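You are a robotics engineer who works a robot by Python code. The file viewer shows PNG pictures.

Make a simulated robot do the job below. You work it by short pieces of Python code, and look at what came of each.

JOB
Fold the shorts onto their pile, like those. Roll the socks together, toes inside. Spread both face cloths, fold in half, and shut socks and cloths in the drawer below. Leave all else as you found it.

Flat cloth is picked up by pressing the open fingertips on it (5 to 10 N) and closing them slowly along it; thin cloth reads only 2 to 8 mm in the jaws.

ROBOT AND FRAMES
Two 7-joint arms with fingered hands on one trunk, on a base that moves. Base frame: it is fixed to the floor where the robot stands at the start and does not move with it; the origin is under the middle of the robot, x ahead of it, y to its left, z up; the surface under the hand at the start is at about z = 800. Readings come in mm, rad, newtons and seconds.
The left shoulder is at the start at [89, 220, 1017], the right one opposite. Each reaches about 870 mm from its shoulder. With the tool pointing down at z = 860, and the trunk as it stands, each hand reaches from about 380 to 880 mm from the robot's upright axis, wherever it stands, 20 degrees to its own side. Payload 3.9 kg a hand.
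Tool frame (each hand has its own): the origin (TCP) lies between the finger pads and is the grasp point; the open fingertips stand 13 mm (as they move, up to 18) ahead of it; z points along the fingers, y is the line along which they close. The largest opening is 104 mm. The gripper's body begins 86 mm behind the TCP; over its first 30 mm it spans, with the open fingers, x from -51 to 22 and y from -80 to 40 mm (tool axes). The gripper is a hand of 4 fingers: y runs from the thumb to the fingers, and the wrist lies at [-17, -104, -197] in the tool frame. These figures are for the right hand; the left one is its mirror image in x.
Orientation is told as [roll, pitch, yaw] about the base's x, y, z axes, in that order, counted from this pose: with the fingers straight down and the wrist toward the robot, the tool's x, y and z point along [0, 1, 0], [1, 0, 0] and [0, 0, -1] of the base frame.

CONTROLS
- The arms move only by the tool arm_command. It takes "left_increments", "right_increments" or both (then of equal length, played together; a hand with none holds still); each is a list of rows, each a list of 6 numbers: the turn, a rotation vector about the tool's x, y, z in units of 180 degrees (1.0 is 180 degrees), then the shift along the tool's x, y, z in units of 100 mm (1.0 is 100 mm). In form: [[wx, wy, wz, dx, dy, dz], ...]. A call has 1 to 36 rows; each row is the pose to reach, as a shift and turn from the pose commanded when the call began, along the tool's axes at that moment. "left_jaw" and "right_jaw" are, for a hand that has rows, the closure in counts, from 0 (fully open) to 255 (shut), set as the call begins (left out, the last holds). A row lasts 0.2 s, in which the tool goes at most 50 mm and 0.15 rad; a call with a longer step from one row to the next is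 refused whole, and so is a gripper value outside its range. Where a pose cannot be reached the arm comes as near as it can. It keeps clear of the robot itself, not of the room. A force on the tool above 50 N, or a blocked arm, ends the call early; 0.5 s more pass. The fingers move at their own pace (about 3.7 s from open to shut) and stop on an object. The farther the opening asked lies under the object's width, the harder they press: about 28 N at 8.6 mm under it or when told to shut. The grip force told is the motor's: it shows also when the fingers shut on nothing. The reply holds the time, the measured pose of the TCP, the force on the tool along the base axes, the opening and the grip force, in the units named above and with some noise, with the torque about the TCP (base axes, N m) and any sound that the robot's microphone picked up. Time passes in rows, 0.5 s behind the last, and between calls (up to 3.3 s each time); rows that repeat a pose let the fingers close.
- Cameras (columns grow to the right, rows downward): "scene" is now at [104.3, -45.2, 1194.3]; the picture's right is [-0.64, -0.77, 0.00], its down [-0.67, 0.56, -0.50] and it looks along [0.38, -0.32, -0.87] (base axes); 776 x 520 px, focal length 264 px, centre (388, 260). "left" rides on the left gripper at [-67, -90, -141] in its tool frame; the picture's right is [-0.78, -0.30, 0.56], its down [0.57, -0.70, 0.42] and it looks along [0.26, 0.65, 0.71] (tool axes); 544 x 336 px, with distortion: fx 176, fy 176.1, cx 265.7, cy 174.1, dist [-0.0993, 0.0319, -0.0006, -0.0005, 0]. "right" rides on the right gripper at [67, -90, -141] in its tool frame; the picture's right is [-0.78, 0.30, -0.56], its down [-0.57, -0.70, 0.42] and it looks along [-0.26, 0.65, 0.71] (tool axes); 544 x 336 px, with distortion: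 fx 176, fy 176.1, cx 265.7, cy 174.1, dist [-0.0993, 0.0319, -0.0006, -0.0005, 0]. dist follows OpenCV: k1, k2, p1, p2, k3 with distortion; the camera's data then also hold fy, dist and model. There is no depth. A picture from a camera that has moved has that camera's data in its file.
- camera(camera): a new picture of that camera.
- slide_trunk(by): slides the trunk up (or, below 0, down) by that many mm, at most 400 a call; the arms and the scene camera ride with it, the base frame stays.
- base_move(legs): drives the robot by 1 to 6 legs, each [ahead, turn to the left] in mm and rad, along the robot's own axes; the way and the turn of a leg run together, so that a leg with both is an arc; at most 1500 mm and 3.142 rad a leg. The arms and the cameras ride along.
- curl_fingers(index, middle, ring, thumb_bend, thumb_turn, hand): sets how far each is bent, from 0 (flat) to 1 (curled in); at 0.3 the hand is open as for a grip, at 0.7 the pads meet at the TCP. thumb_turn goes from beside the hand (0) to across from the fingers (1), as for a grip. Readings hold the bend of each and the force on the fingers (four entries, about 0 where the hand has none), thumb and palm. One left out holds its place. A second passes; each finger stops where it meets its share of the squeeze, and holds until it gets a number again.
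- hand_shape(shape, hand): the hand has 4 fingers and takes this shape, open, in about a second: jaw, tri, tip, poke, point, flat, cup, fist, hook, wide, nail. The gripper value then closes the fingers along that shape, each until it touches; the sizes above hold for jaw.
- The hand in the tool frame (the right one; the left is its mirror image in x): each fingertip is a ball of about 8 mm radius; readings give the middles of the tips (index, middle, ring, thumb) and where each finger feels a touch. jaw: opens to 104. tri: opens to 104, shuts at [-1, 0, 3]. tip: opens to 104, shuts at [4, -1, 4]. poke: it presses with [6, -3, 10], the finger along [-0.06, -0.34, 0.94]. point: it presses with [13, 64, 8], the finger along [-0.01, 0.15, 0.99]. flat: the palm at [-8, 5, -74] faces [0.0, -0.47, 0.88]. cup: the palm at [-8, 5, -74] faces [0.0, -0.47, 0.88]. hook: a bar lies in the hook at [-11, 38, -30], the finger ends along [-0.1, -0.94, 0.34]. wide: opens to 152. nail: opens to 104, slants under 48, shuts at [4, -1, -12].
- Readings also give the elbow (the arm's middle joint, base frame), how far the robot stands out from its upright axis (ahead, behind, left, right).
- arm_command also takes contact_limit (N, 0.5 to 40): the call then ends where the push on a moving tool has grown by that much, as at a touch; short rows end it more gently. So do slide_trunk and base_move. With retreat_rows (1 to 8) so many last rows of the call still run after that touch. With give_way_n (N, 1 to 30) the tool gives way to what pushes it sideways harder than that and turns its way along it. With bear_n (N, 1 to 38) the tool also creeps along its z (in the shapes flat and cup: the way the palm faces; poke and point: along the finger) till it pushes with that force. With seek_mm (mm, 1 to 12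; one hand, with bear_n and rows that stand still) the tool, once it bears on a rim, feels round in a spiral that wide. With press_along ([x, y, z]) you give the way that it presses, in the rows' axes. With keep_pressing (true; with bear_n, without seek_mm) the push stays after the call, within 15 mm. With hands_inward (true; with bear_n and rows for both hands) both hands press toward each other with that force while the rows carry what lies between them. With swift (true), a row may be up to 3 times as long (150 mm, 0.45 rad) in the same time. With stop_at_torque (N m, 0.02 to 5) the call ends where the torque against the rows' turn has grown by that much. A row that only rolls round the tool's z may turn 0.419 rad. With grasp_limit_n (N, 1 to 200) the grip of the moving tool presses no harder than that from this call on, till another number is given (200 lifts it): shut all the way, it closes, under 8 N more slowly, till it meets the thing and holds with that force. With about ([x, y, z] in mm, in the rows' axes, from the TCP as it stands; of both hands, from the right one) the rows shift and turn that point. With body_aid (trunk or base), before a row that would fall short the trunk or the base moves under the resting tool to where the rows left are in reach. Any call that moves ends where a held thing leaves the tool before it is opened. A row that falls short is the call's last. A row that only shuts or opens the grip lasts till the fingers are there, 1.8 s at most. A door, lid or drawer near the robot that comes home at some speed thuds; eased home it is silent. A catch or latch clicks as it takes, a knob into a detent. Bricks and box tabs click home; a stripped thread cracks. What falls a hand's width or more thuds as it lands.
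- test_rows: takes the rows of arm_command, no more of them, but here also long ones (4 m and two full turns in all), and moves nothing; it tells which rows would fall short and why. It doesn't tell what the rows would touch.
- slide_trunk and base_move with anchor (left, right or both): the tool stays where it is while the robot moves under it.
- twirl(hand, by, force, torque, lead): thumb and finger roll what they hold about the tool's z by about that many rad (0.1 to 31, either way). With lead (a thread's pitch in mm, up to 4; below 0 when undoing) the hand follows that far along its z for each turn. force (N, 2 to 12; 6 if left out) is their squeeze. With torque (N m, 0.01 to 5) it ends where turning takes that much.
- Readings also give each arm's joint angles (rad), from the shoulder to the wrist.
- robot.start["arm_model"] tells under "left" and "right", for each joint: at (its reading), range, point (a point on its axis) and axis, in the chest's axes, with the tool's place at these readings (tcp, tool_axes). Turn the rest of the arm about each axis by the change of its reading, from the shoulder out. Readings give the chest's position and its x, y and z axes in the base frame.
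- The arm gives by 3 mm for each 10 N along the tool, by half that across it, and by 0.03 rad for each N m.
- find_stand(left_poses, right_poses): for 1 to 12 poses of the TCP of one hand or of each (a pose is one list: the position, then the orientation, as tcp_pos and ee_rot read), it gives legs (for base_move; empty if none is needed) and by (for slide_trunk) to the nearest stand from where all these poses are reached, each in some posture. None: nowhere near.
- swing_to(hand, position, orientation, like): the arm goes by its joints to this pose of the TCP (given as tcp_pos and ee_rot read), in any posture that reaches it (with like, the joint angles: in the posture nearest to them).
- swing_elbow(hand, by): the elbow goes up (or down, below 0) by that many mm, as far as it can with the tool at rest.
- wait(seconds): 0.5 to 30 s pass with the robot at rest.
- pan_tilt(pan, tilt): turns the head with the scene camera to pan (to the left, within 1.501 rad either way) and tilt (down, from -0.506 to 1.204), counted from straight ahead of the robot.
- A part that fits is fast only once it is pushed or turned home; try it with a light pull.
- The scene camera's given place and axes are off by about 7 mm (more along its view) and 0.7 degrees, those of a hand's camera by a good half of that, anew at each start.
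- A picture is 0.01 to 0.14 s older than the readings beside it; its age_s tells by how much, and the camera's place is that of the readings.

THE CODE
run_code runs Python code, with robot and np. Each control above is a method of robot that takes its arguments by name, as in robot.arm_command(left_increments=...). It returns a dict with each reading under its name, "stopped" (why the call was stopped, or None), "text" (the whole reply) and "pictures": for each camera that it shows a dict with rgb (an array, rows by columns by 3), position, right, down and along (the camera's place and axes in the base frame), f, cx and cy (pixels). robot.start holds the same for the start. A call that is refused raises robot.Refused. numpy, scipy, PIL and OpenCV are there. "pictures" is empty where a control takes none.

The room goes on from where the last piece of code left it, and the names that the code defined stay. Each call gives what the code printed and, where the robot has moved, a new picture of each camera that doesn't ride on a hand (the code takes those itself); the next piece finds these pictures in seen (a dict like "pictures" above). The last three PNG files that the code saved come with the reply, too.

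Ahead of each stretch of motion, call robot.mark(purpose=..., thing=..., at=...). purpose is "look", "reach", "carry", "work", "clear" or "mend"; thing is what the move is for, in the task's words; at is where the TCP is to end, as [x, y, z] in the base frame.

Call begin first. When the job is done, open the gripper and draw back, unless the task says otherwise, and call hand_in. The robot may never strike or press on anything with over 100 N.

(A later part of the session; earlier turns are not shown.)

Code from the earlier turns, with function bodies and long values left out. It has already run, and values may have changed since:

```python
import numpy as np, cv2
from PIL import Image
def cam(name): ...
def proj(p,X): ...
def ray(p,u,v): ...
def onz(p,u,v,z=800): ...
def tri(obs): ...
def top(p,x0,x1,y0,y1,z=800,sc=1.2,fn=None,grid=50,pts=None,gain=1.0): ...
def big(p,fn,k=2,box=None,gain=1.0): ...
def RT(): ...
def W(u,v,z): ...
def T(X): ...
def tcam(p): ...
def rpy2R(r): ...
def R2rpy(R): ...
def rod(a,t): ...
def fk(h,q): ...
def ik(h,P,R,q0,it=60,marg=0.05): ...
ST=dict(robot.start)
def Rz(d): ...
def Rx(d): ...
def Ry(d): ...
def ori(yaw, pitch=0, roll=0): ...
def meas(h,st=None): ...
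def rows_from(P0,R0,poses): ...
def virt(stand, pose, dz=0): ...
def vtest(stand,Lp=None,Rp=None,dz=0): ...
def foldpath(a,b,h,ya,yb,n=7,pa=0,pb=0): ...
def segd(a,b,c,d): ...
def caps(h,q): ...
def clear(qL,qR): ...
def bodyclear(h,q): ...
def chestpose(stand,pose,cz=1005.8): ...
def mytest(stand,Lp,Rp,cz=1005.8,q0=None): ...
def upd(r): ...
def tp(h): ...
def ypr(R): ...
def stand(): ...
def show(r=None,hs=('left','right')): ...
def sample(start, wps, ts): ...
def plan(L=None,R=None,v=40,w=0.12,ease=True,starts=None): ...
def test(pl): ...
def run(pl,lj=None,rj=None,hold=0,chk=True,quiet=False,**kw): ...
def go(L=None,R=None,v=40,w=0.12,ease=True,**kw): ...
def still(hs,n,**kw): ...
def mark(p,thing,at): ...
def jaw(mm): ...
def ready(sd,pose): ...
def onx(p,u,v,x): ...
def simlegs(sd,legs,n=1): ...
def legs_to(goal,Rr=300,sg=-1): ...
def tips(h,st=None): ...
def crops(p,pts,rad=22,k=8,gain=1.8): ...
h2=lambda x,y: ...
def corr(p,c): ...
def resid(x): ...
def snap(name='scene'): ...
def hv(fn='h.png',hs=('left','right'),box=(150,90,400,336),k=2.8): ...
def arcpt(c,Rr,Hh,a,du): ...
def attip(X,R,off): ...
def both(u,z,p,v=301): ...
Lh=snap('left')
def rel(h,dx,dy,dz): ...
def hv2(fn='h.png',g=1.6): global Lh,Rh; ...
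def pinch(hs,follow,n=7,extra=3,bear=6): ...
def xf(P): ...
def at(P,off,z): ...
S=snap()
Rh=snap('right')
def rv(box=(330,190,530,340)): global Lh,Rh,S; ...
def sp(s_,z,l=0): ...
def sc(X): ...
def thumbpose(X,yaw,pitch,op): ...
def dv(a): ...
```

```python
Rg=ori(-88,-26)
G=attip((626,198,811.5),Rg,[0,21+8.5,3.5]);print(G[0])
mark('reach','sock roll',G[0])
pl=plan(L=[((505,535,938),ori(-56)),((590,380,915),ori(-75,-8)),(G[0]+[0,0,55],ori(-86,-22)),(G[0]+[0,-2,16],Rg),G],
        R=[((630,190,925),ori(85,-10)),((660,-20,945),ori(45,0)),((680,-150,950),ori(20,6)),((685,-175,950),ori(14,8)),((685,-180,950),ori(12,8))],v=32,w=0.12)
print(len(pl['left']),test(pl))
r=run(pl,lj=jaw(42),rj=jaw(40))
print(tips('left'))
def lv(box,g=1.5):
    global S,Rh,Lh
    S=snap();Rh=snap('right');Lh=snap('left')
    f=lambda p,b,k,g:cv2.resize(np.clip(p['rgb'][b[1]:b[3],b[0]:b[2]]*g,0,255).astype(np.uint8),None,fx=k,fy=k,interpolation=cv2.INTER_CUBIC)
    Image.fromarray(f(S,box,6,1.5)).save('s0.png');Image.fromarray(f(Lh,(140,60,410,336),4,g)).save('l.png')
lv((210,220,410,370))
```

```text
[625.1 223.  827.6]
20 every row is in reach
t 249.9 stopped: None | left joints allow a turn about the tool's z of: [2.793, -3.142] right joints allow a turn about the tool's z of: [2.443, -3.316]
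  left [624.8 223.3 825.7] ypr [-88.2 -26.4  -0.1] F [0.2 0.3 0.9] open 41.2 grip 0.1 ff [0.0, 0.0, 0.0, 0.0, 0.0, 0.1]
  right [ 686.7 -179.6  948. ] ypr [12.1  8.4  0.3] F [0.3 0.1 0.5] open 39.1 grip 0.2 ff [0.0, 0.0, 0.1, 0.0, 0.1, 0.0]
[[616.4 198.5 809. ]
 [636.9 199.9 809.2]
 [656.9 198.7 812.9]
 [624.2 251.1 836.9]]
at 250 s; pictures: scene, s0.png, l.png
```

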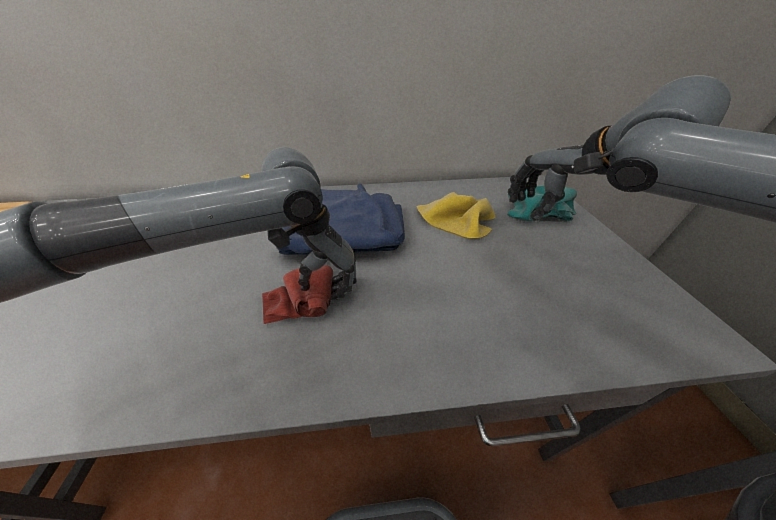

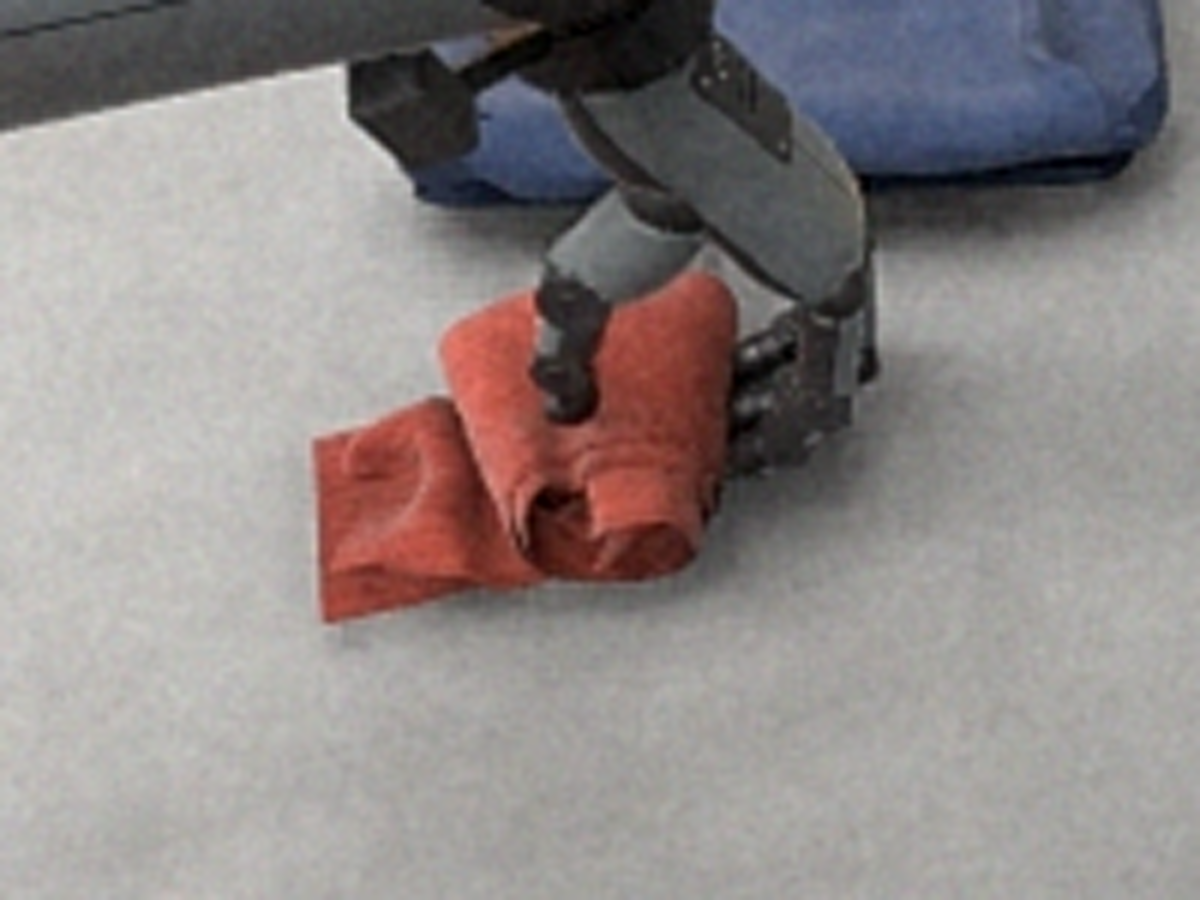

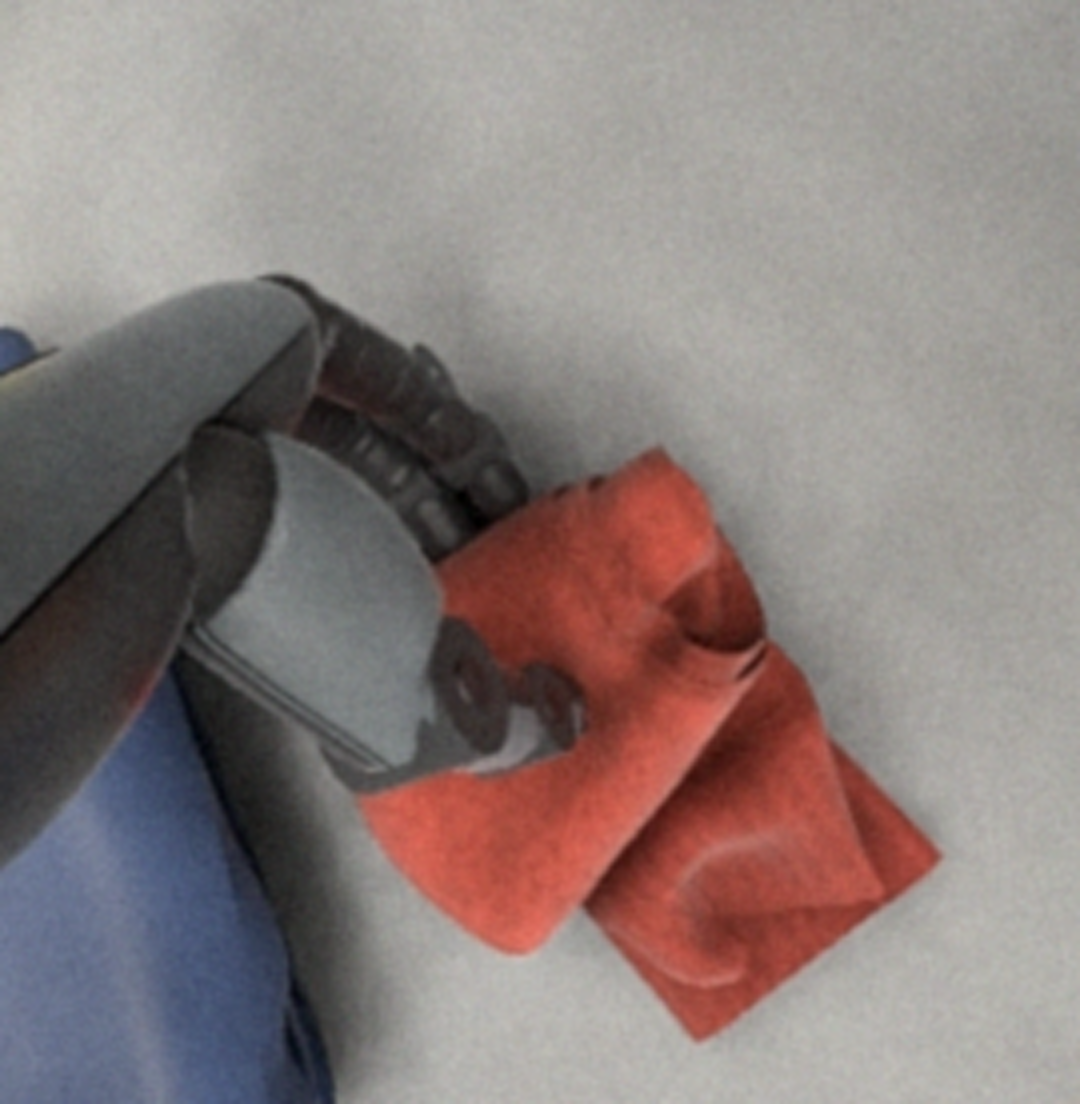

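```python
mark('work','roll the socks together',(612,325,856))
P,R=tp('left')
r=go(L=[(P+[0,10,-3.5],R)],v=2.2,ease=False,lj=jaw(15),hold=2)
print(tips('left'))
r=go(L=[((624,246,845),ori(-84,-6)),((620,280,861),ori(-78,16)),((612,325,856),ori(-72,36))],v=9,w=0.09)
lv((190,220,390,370))
```

```text
t 251.9 stopped: None | left joints allow a turn about the tool's z of: [2.793, -3.142]
  left [624.5 233.2 823.4] ypr [-88.2 -26.4  -0.1] F [0.2 0.4 1.8] open 13.0 grip 2.4 ff [0.1, 0.1, 0.1, 0.1, 0.1, 0.1]
[[617.1 220.6 812.9]
 [635.6 221.7 813.2]
 [655.  225.2 817.9]
 [623.9 247.7 828.1]]
t 256.1 stopped: None | left joints allow a turn about the tool's z of: [2.793, -0.524]
  left [612.8 325.2 855.3] ypr [-71.7  36.1  -0. ] F [-1.9 -0.7 -0.1] open 11.9 grip 0.2 ff [0.0, 0.0, 0.0, 0.0, 0.0, 0.0]
at 256 s; pictures: scene, s0.png, l.png
```

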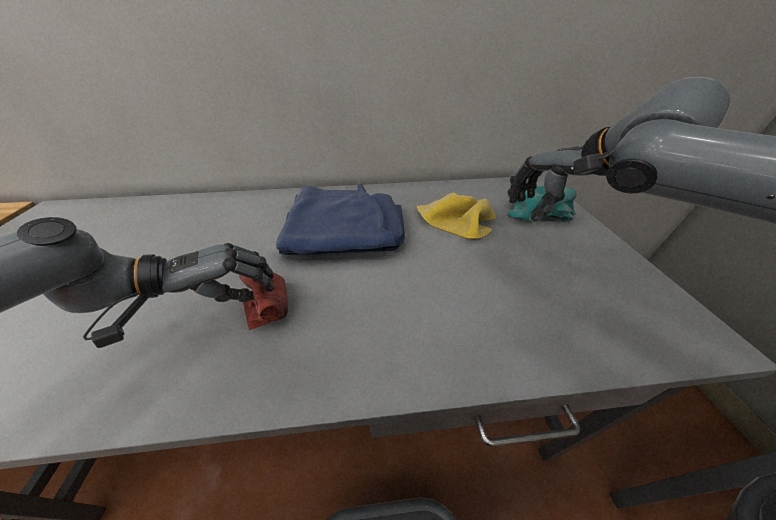

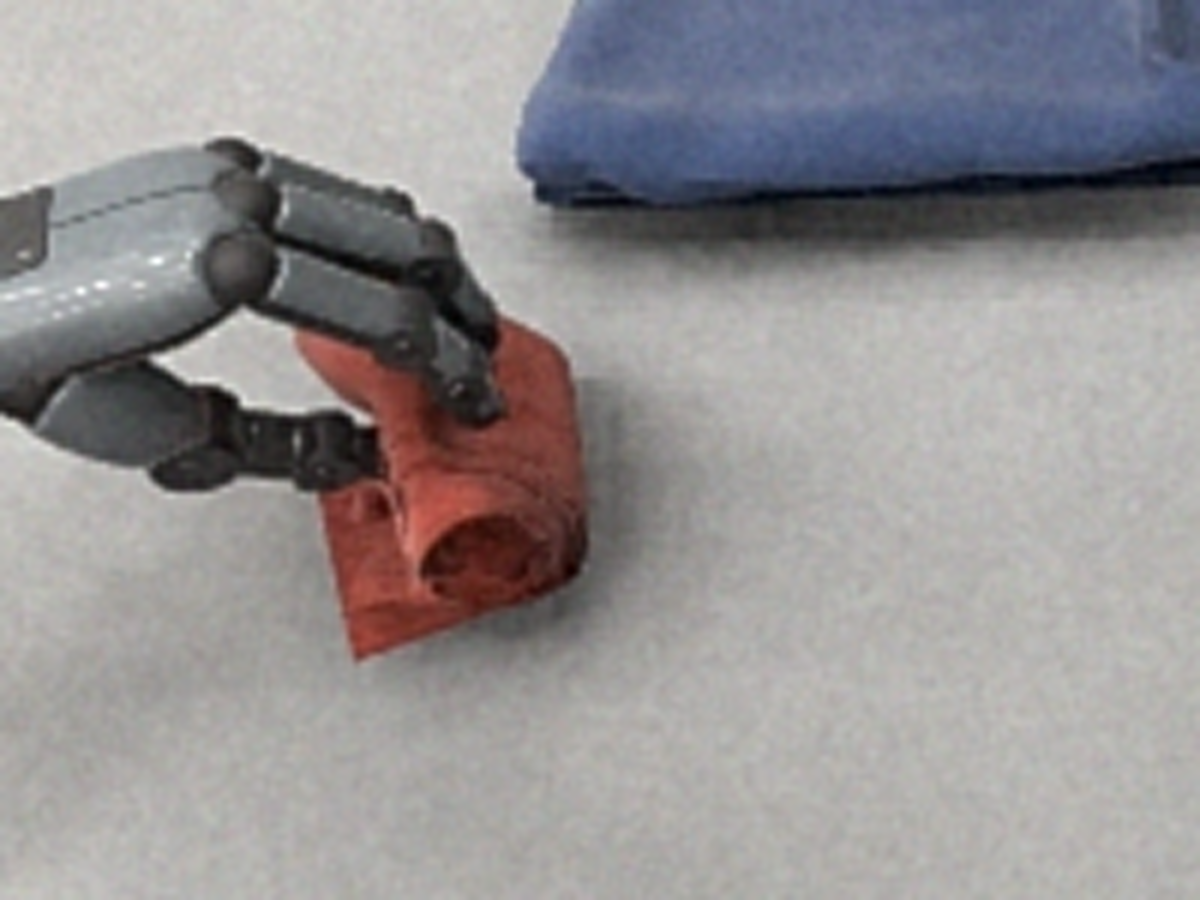

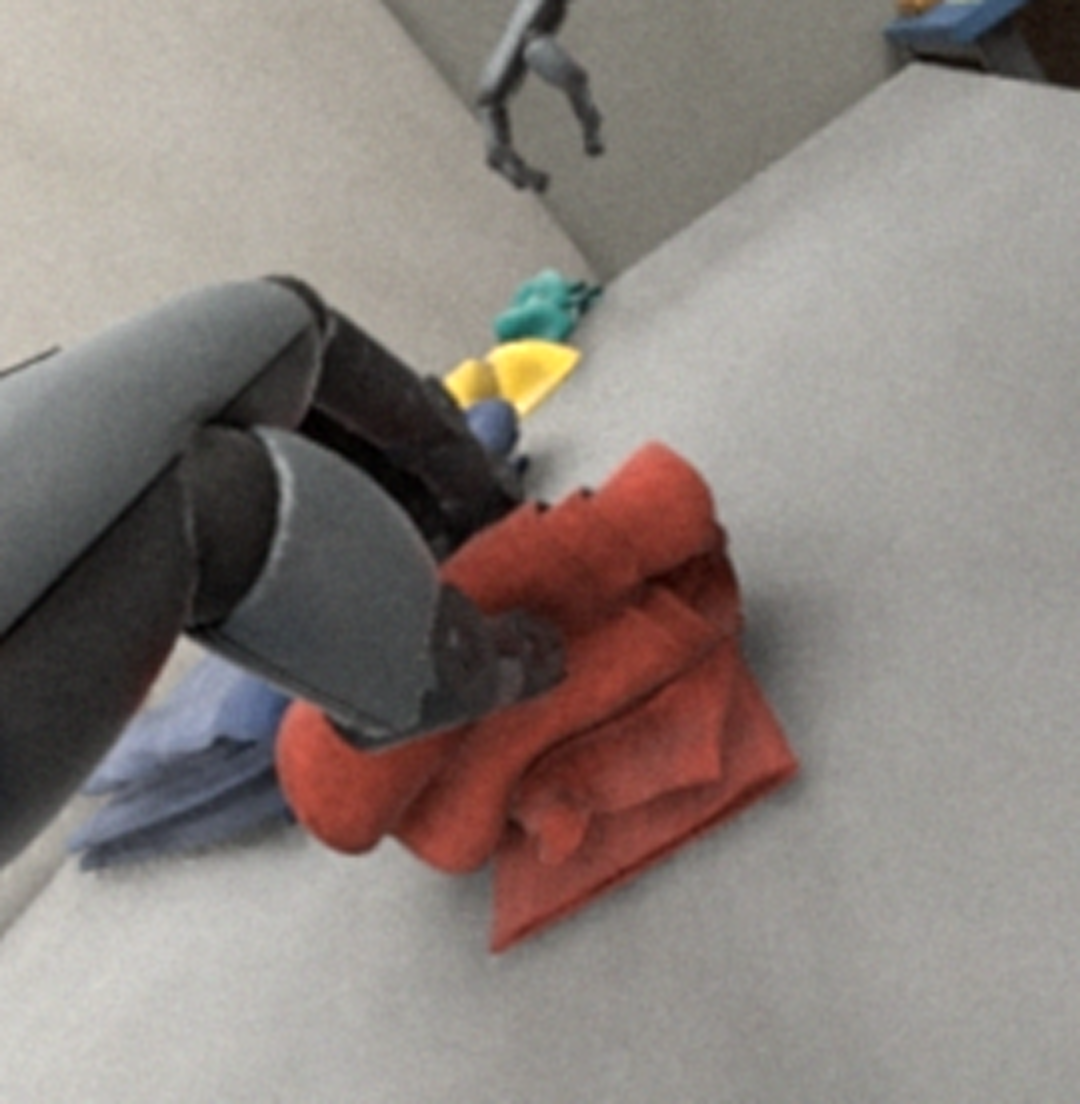

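```python
mark('work','roll the socks together',(604,354,834))
r=go(L=[((608,341,848),ori(-70,40)),((604,354,834),ori(-69,42))],v=7,w=0.08)
lv((170,220,370,370))
```

```text
t 257.9 stopped: None | left joints allow a turn about the tool's z of: [2.618, -0.873]
  left [602.4 353.9 834. ] ypr [-69.3  41.9   0.3] F [-1.9 -1.2  1.2] open 11.9 grip 0.6 ff [0.0, 0.0, 0.0, 0.0, 0.1, 0.0]
at 258 s; pictures: scene, s0.png, l.png
```

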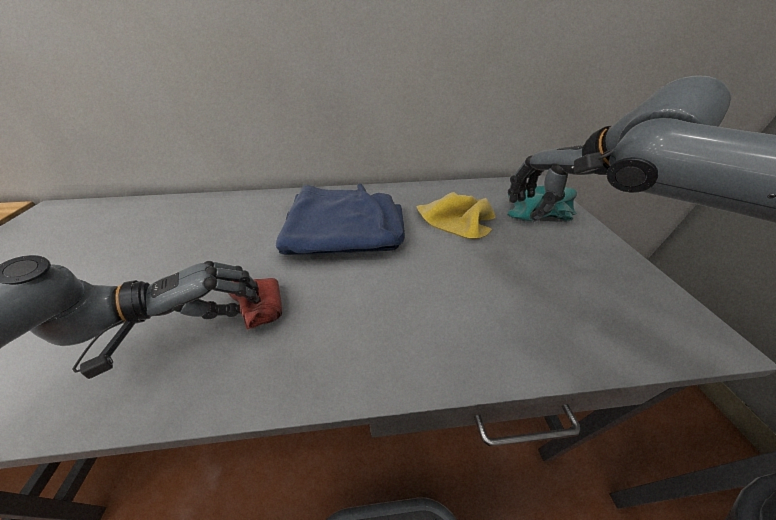

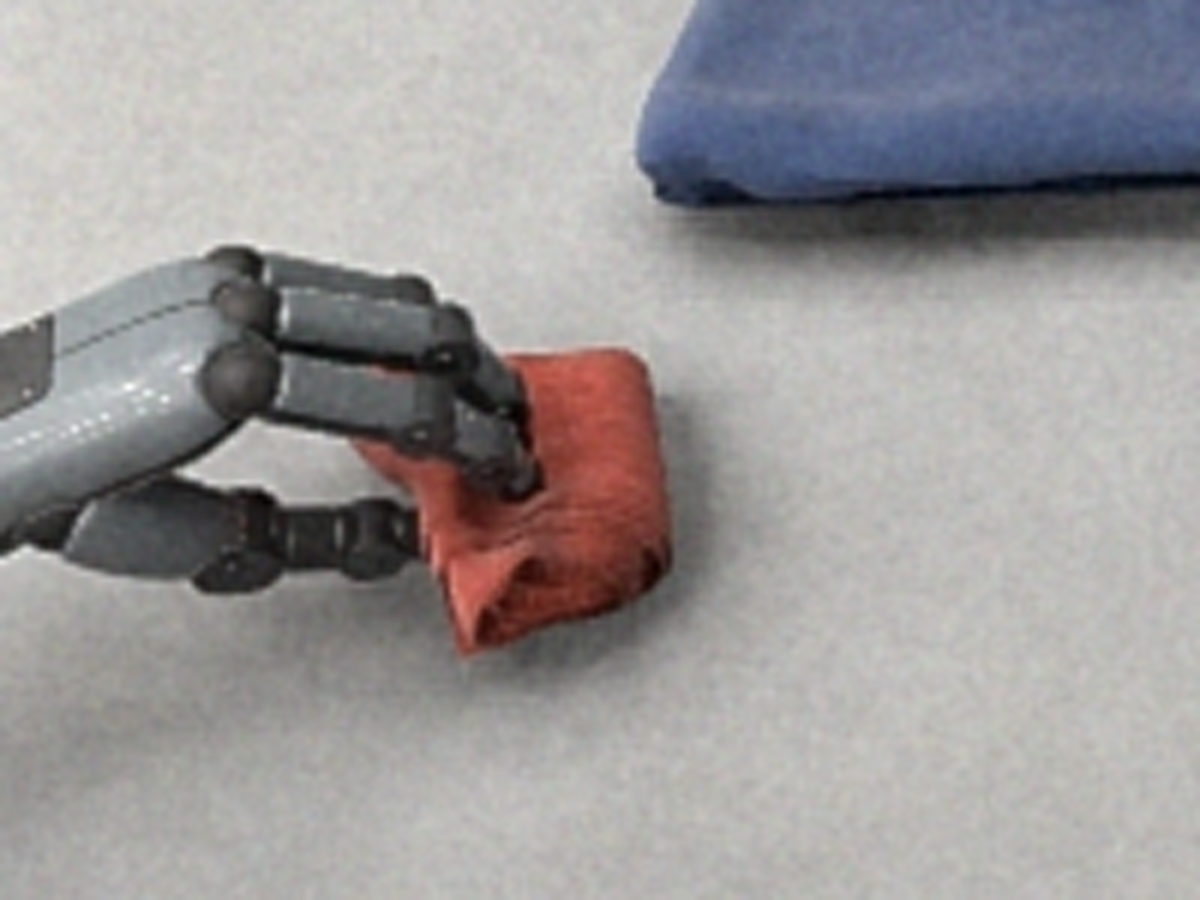

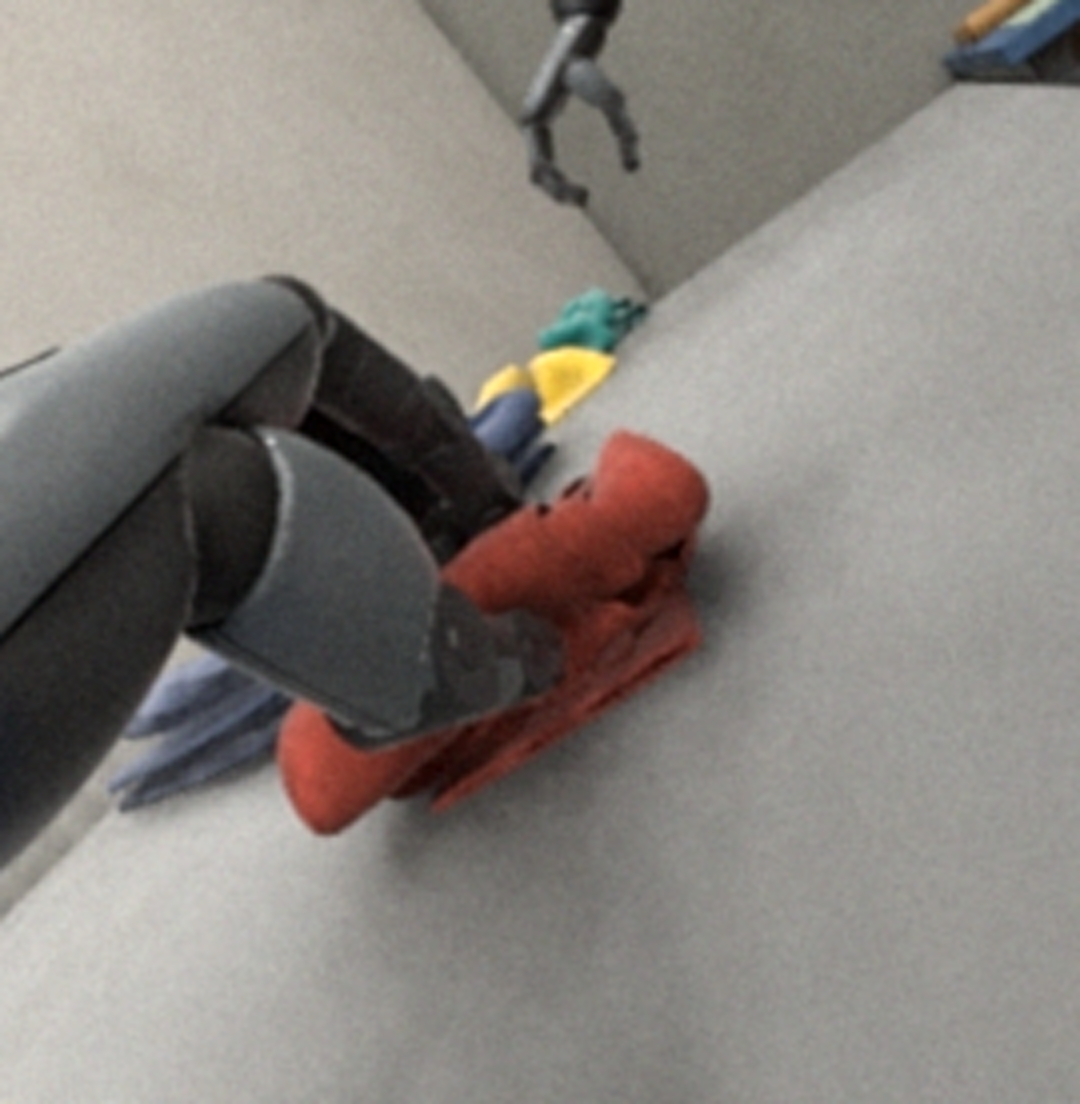

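```python
mark('clear','socks',(585,395,930))
P,R=tp('left')
r=go(L=[(P+dv(111)*3+[0,0,6],R),(P+dv(111)*42+[0,0,20],R),((585,395,930),ori(-62,15))],v=11,w=0.09,lj=jaw(34))
lv((170,220,370,370))
top(S,450,850,50,550,z=805,sc=2,fn='t.png',gain=1.3)
```

```text
t 261.1 stopped: None | left joints allow a turn about the tool's z of: [0.349, -0.873]
  left [586.1 395.2 929.8] ypr [-61.8  15.1  -0.1] F [-0.9 -0.7 -0.2] open 34.5 grip 0.0 ff [0.0, 0.0, 0.0, 0.1, 0.0, 0.0]
at 261 s; pictures: scene, s0.png, l.png, t.png
```

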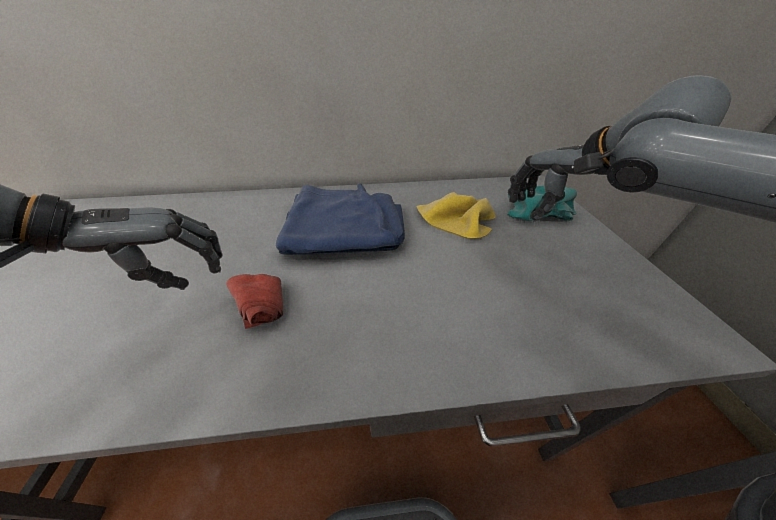

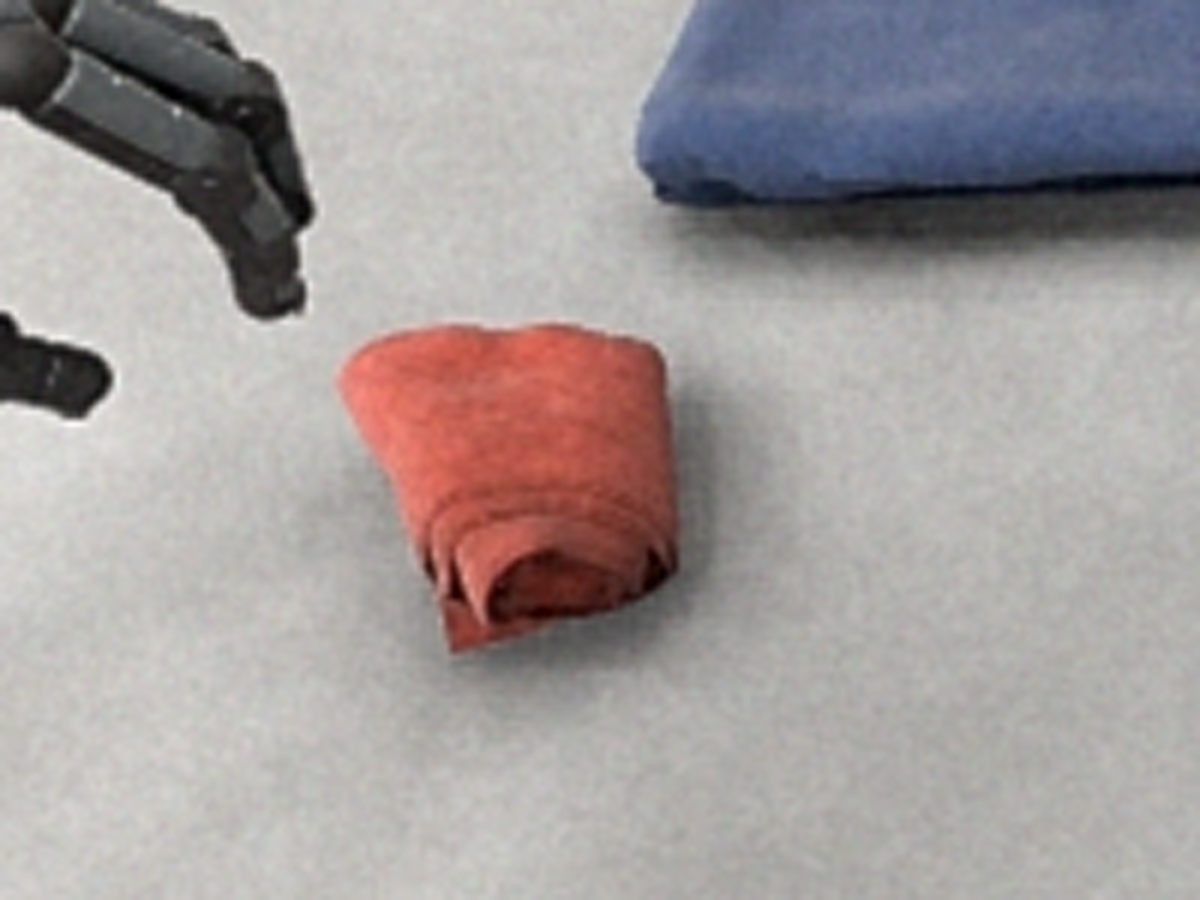

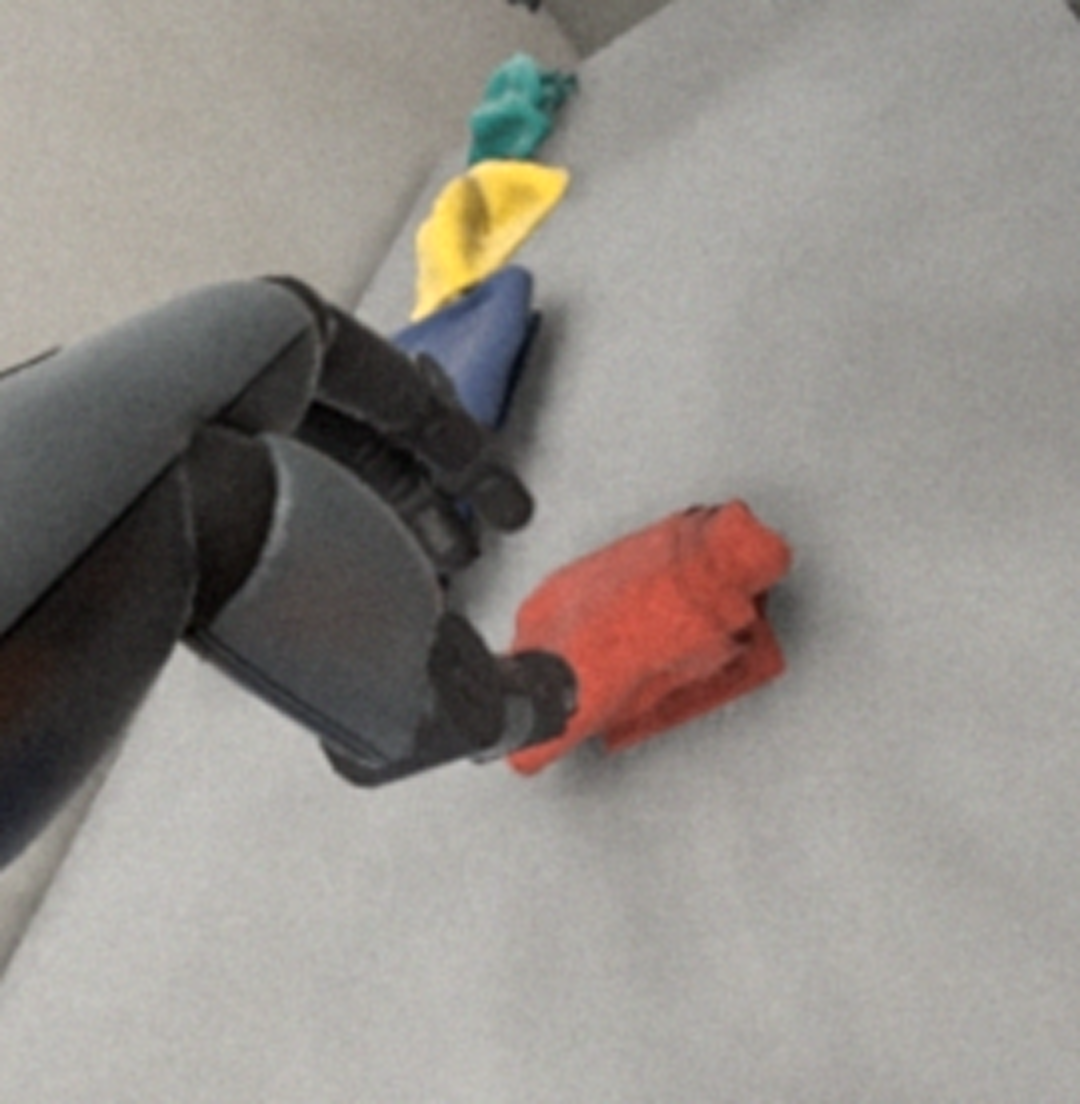

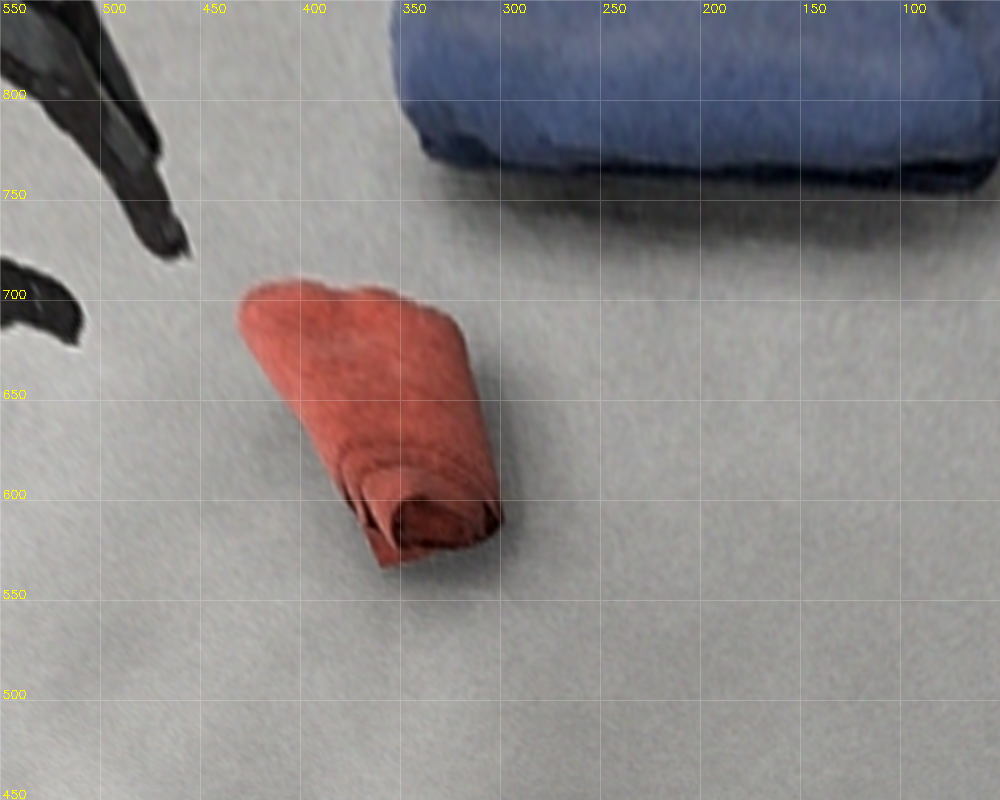

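```python
big(S,'s0.png',7,box=(405,165,595,255),gain=1.4)
big(Rh,'r.png',2.4,gain=1.3)
top(S,700,1120,-560,40,z=805,sc=2,fn='t.png',gain=1.3)
S_a,Rh_a=S,Rh
```

```text
at 261 s; pictures: s0.png, r.png, t.png
```

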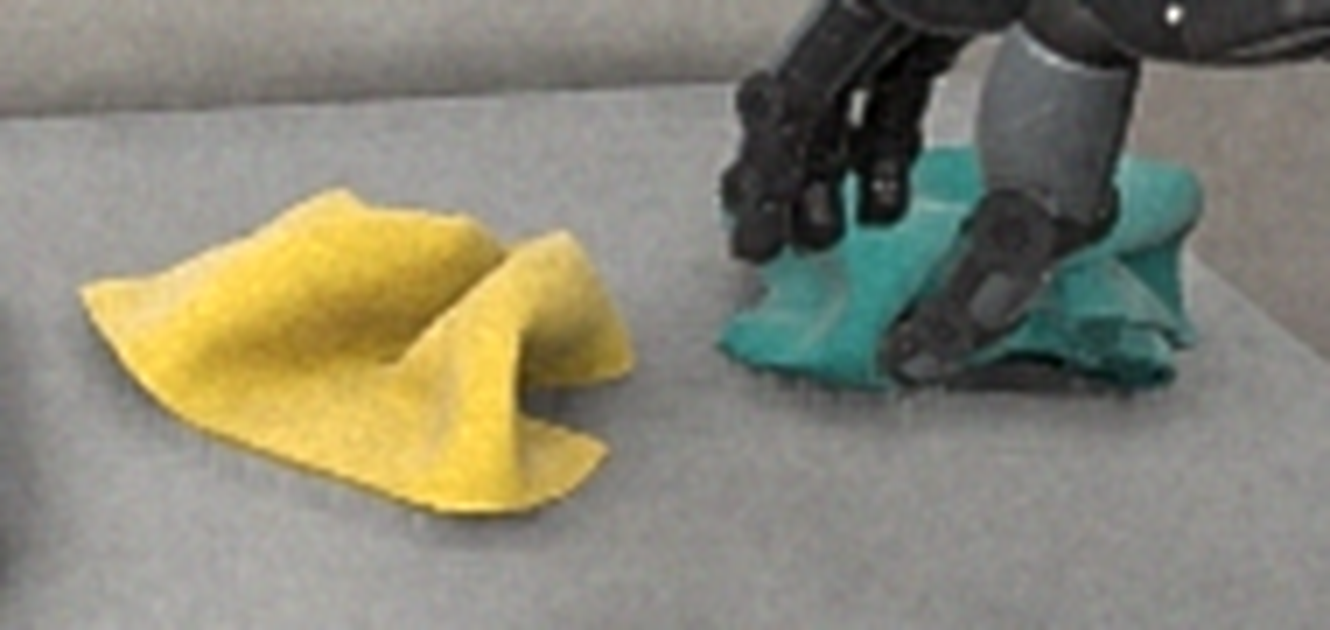

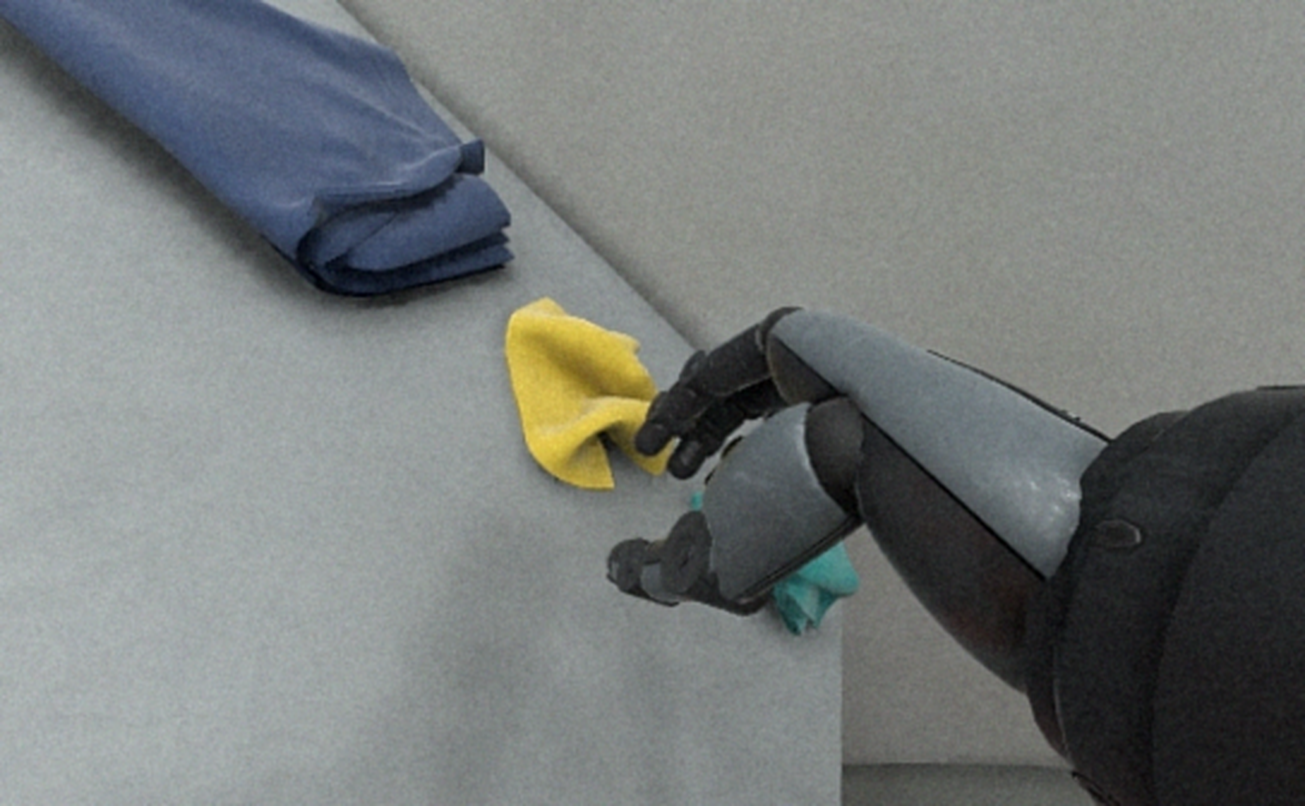

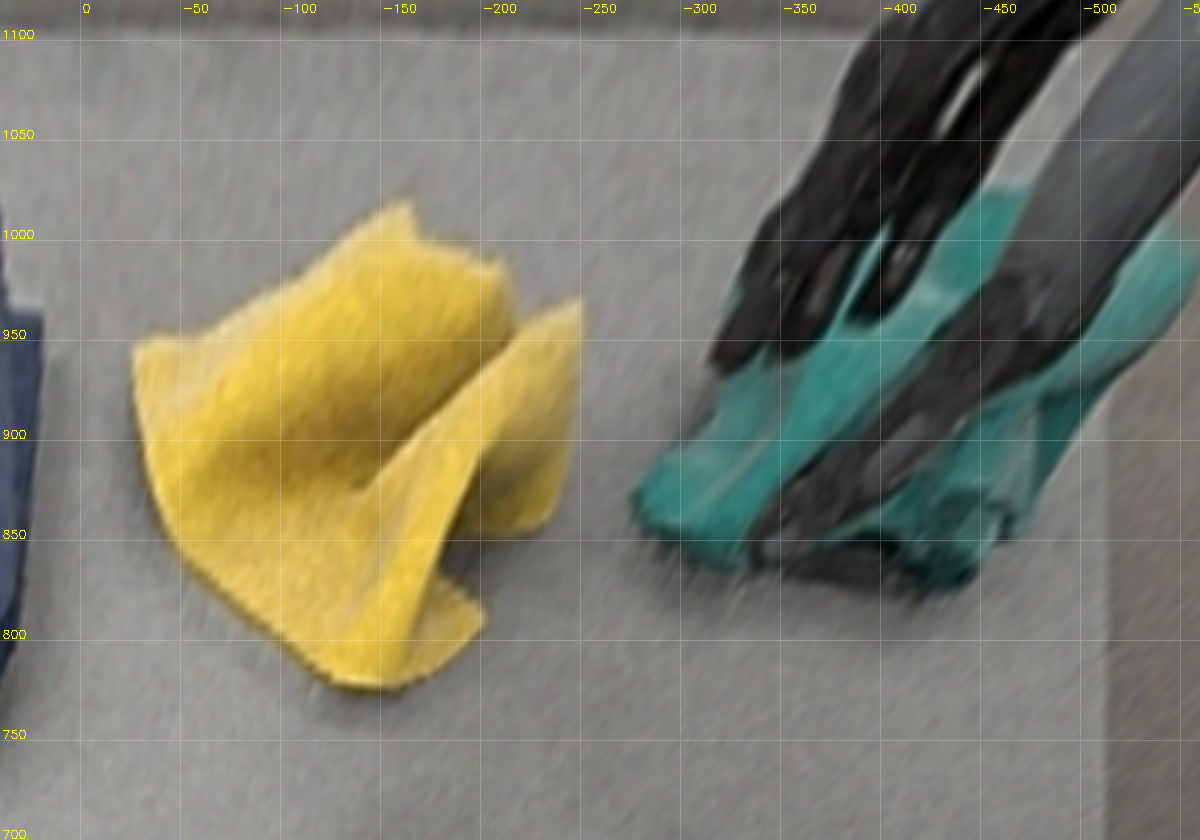

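```python
print(ST['trunk travel'] if 'trunk travel' in ST else [k for k in ST if 'trunk' in k])
for k in ST:
    if 'trunk' in k or 'stands' in k or 'elbow' in k or 'chest' in k: print(k,ST[k])
for px in [(615,505),(612,493),(542,458),(540,447)]: print(px,onz(S,*px,0))
print('handle',[onz(S,*p,z) for p in [(490,443),(578,431)] for z in (735,)])
am=robot.start['arm_model']['right']
print({k:(v if k!='joints' else None) for k,v in am.items()} if isinstance(am,dict) else am)
big(S,'s0.png',3,box=(350,330,776,520),gain=2)
big(Lh,'l.png',2.4,gain=1.4)
```

```text
['trunk travel left (down, up)']
left_elbow [408.2, 547.9, 1050.0]
right_elbow [100.9, -408.0, 1113.9]
trunk travel left (down, up) [-460.0, 480.0]
stands out [620.0, 240.0, 580.0, 570.0]
chest position [168.1, 92.7, 1007.3]
chest axes [[0.9385, -0.3452, 0.0], [0.3452, 0.9385, 0.0], [0.0, 0.0, 1.0]]
(615, 505) [ 284.2 -640.     0. ]
(612, 493) [ 313.7 -652.5    0. ]
(542, 458) [ 434.9 -464.7    0. ]
(540, 447) [ 468.3 -475.7   -0. ]
handle [array([362.5, -33.5, 735. ]), array([ 362. , -177.9,  735. ])]
{'at': [-0.58905, 1.01299, 0.97267, 2.36038, 1.37218, -1.46765, 0.18972], 'range': [[-1.15192, 2.96706], [-0.40143, 2.56563], [-2.56563, 2.56563], [0.03491, 2.51327], [-2.86234, 2.86234], [-2.00713, 2.00713], [-3.00197, 3.00197]], 'point': [[69.9, -153.4, 0.1], [58.5, -221.9, 3.4], [22.0, -292.2, -31.9], [-40.1, -472.9, -105.0], [58.9, -481.7, -51.1], [262.6, -499.7, 74.0], [296.0, -499.4, 30.2]], 'axis': [[0.0, -0.9553, 0.2956], [-0.8315, 0.1642, 0.5306], [-0.4202, -0.8108, -0.4075], [-0.4826, -0.1807, 0.857], [0.8395, 0.1836, 0.5114], [0.1496, -0.9829, 0.1072], [0.6061, 0.0055, -0.7954]], 'slides': [False, False, False, False, False, False, False], 'tcp': [368.1, -481.5, -121.9], 'tool_axes': [[0.0004, 1.0, 0.0072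], [1.0, -0.0004, 0.0053], [0.0053, 0.0072, -1.0]]}
at 261 s; pictures: s0.png, l.png
```

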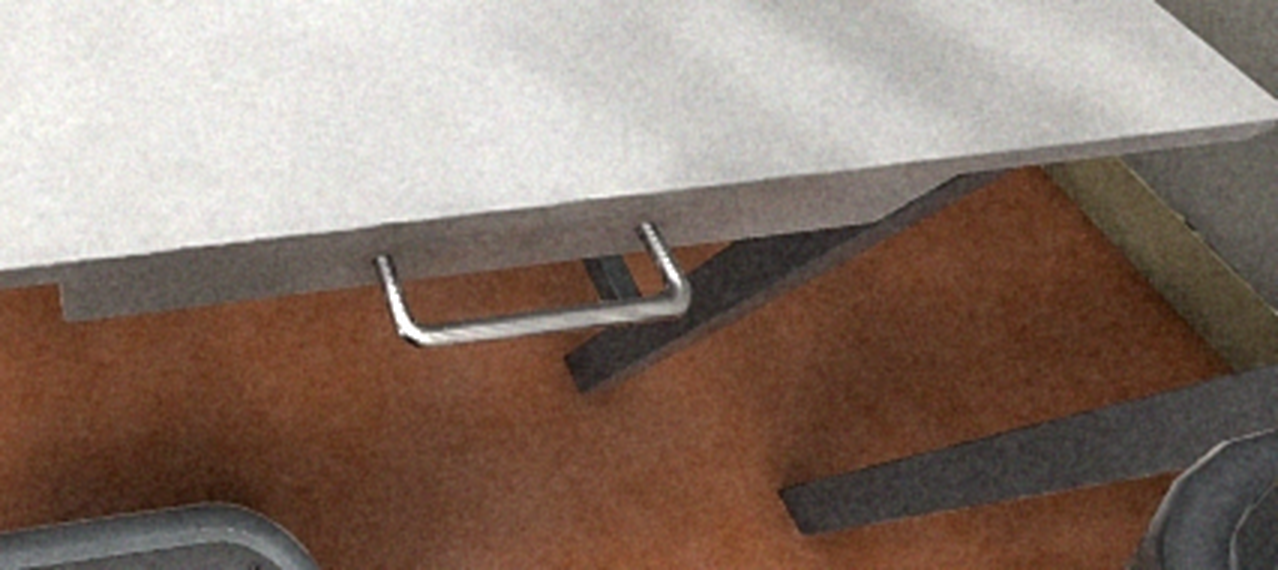

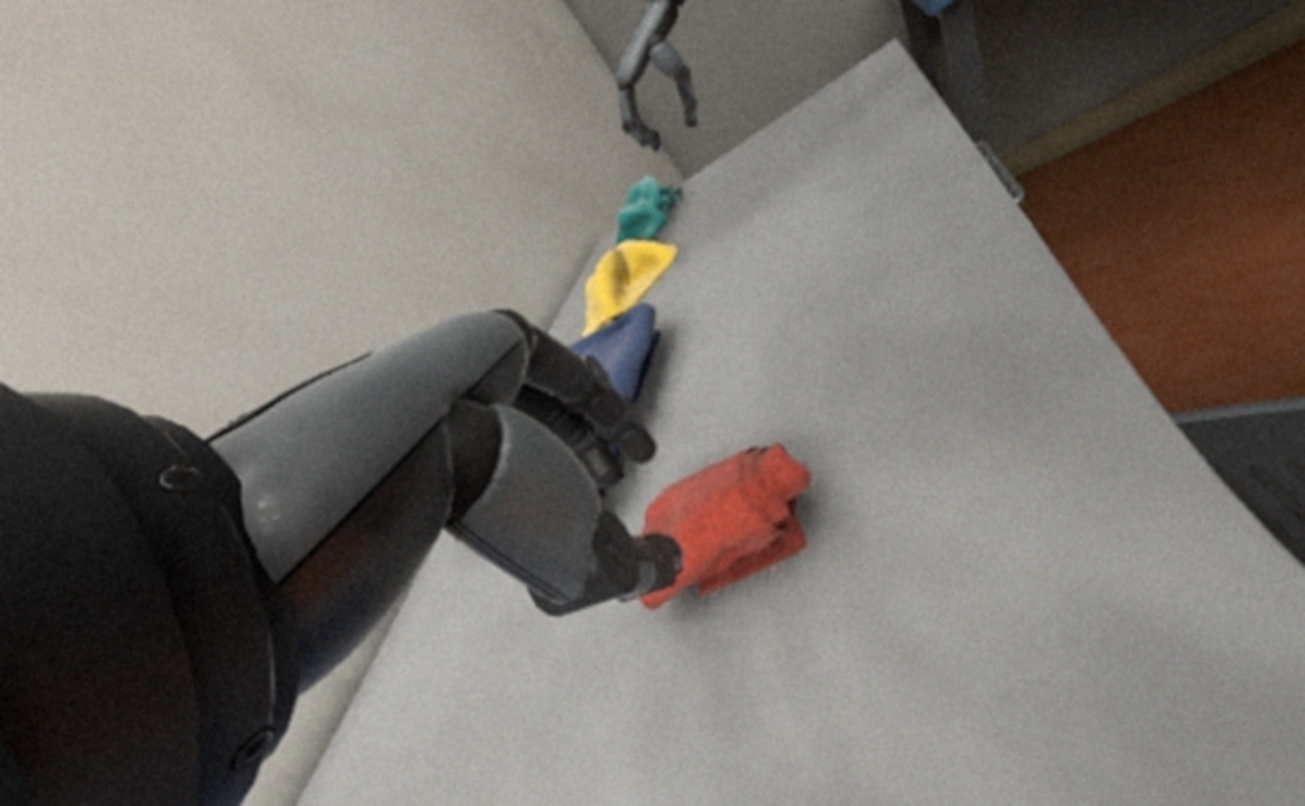

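```python
mark('reach','yellow face cloth',(745,-250,940))
r=go(L=[((690,255,940),ori(-35,5))],R=[((645,-5,940),ori(10,5))],v=40,lj=jaw(34),rj=jaw(34))
sd=stand();goal=np.array([228,-95.])
d=goal-np.array(sd[:2]);a=np.arctan2(d[1],d[0]);legs=[[0,float(a-np.radians(sd[2]))],[float(np.hypot(*d)),0],[0,float(-a)]]
print(legs)
r=upd(robot.base_move(legs=legs[:1]));show(r);print(stand())
S=snap();big(S,'s0.png',1.6,gain=1.4)
```

```text
t 262.7 stopped: None | left joints allow a turn about the tool's z of: [0.873, -0.873] right joints allow a turn about the tool's z of: [1.92, -3.84]
  left [689.1 254.3 938.9] ypr [-35.4   4.6   0. ] F [-0.2 -0.5 -0.1] open 34.5 grip 0.0 ff [0.0, 0.0, 0.0, 0.1, 0.0, 0.1]
  right [644.9  -5.1 940.8] ypr [9.9 4.9 0. ] F [0.2 0.2 0.4] open 35.7 grip 0.1 ff [0.1, 0.0, 0.0, 0.0, 0.0, 0.0]
[[0, -1.1593027318985718], [262.970694276398, 0], [0, 1.1705323359398667]]
t 266.1 stopped: None | 
  left [ 457.2 -325.7  939.4] ypr [-101.5    4.8    0. ] F [-0.4  0.2 -0.1] open 34.5 grip 0.0 ff [0.0, 0.0, 0.0, 0.1, 0.0, 0.0]
  right [ 201.7 -390.1  940.5] ypr [-56.2   4.8   0. ] F [ 0.1 -0.1  0.4] open 35.7 grip 0.1 ff [0.0, 0.0, 0.0, 0.0, 0.1, 0.1]
(np.float64(126.42903972321174), np.float64(144.95733135880553), -66.76273847526625)
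at 266 s; pictures: scene, s0.png
```

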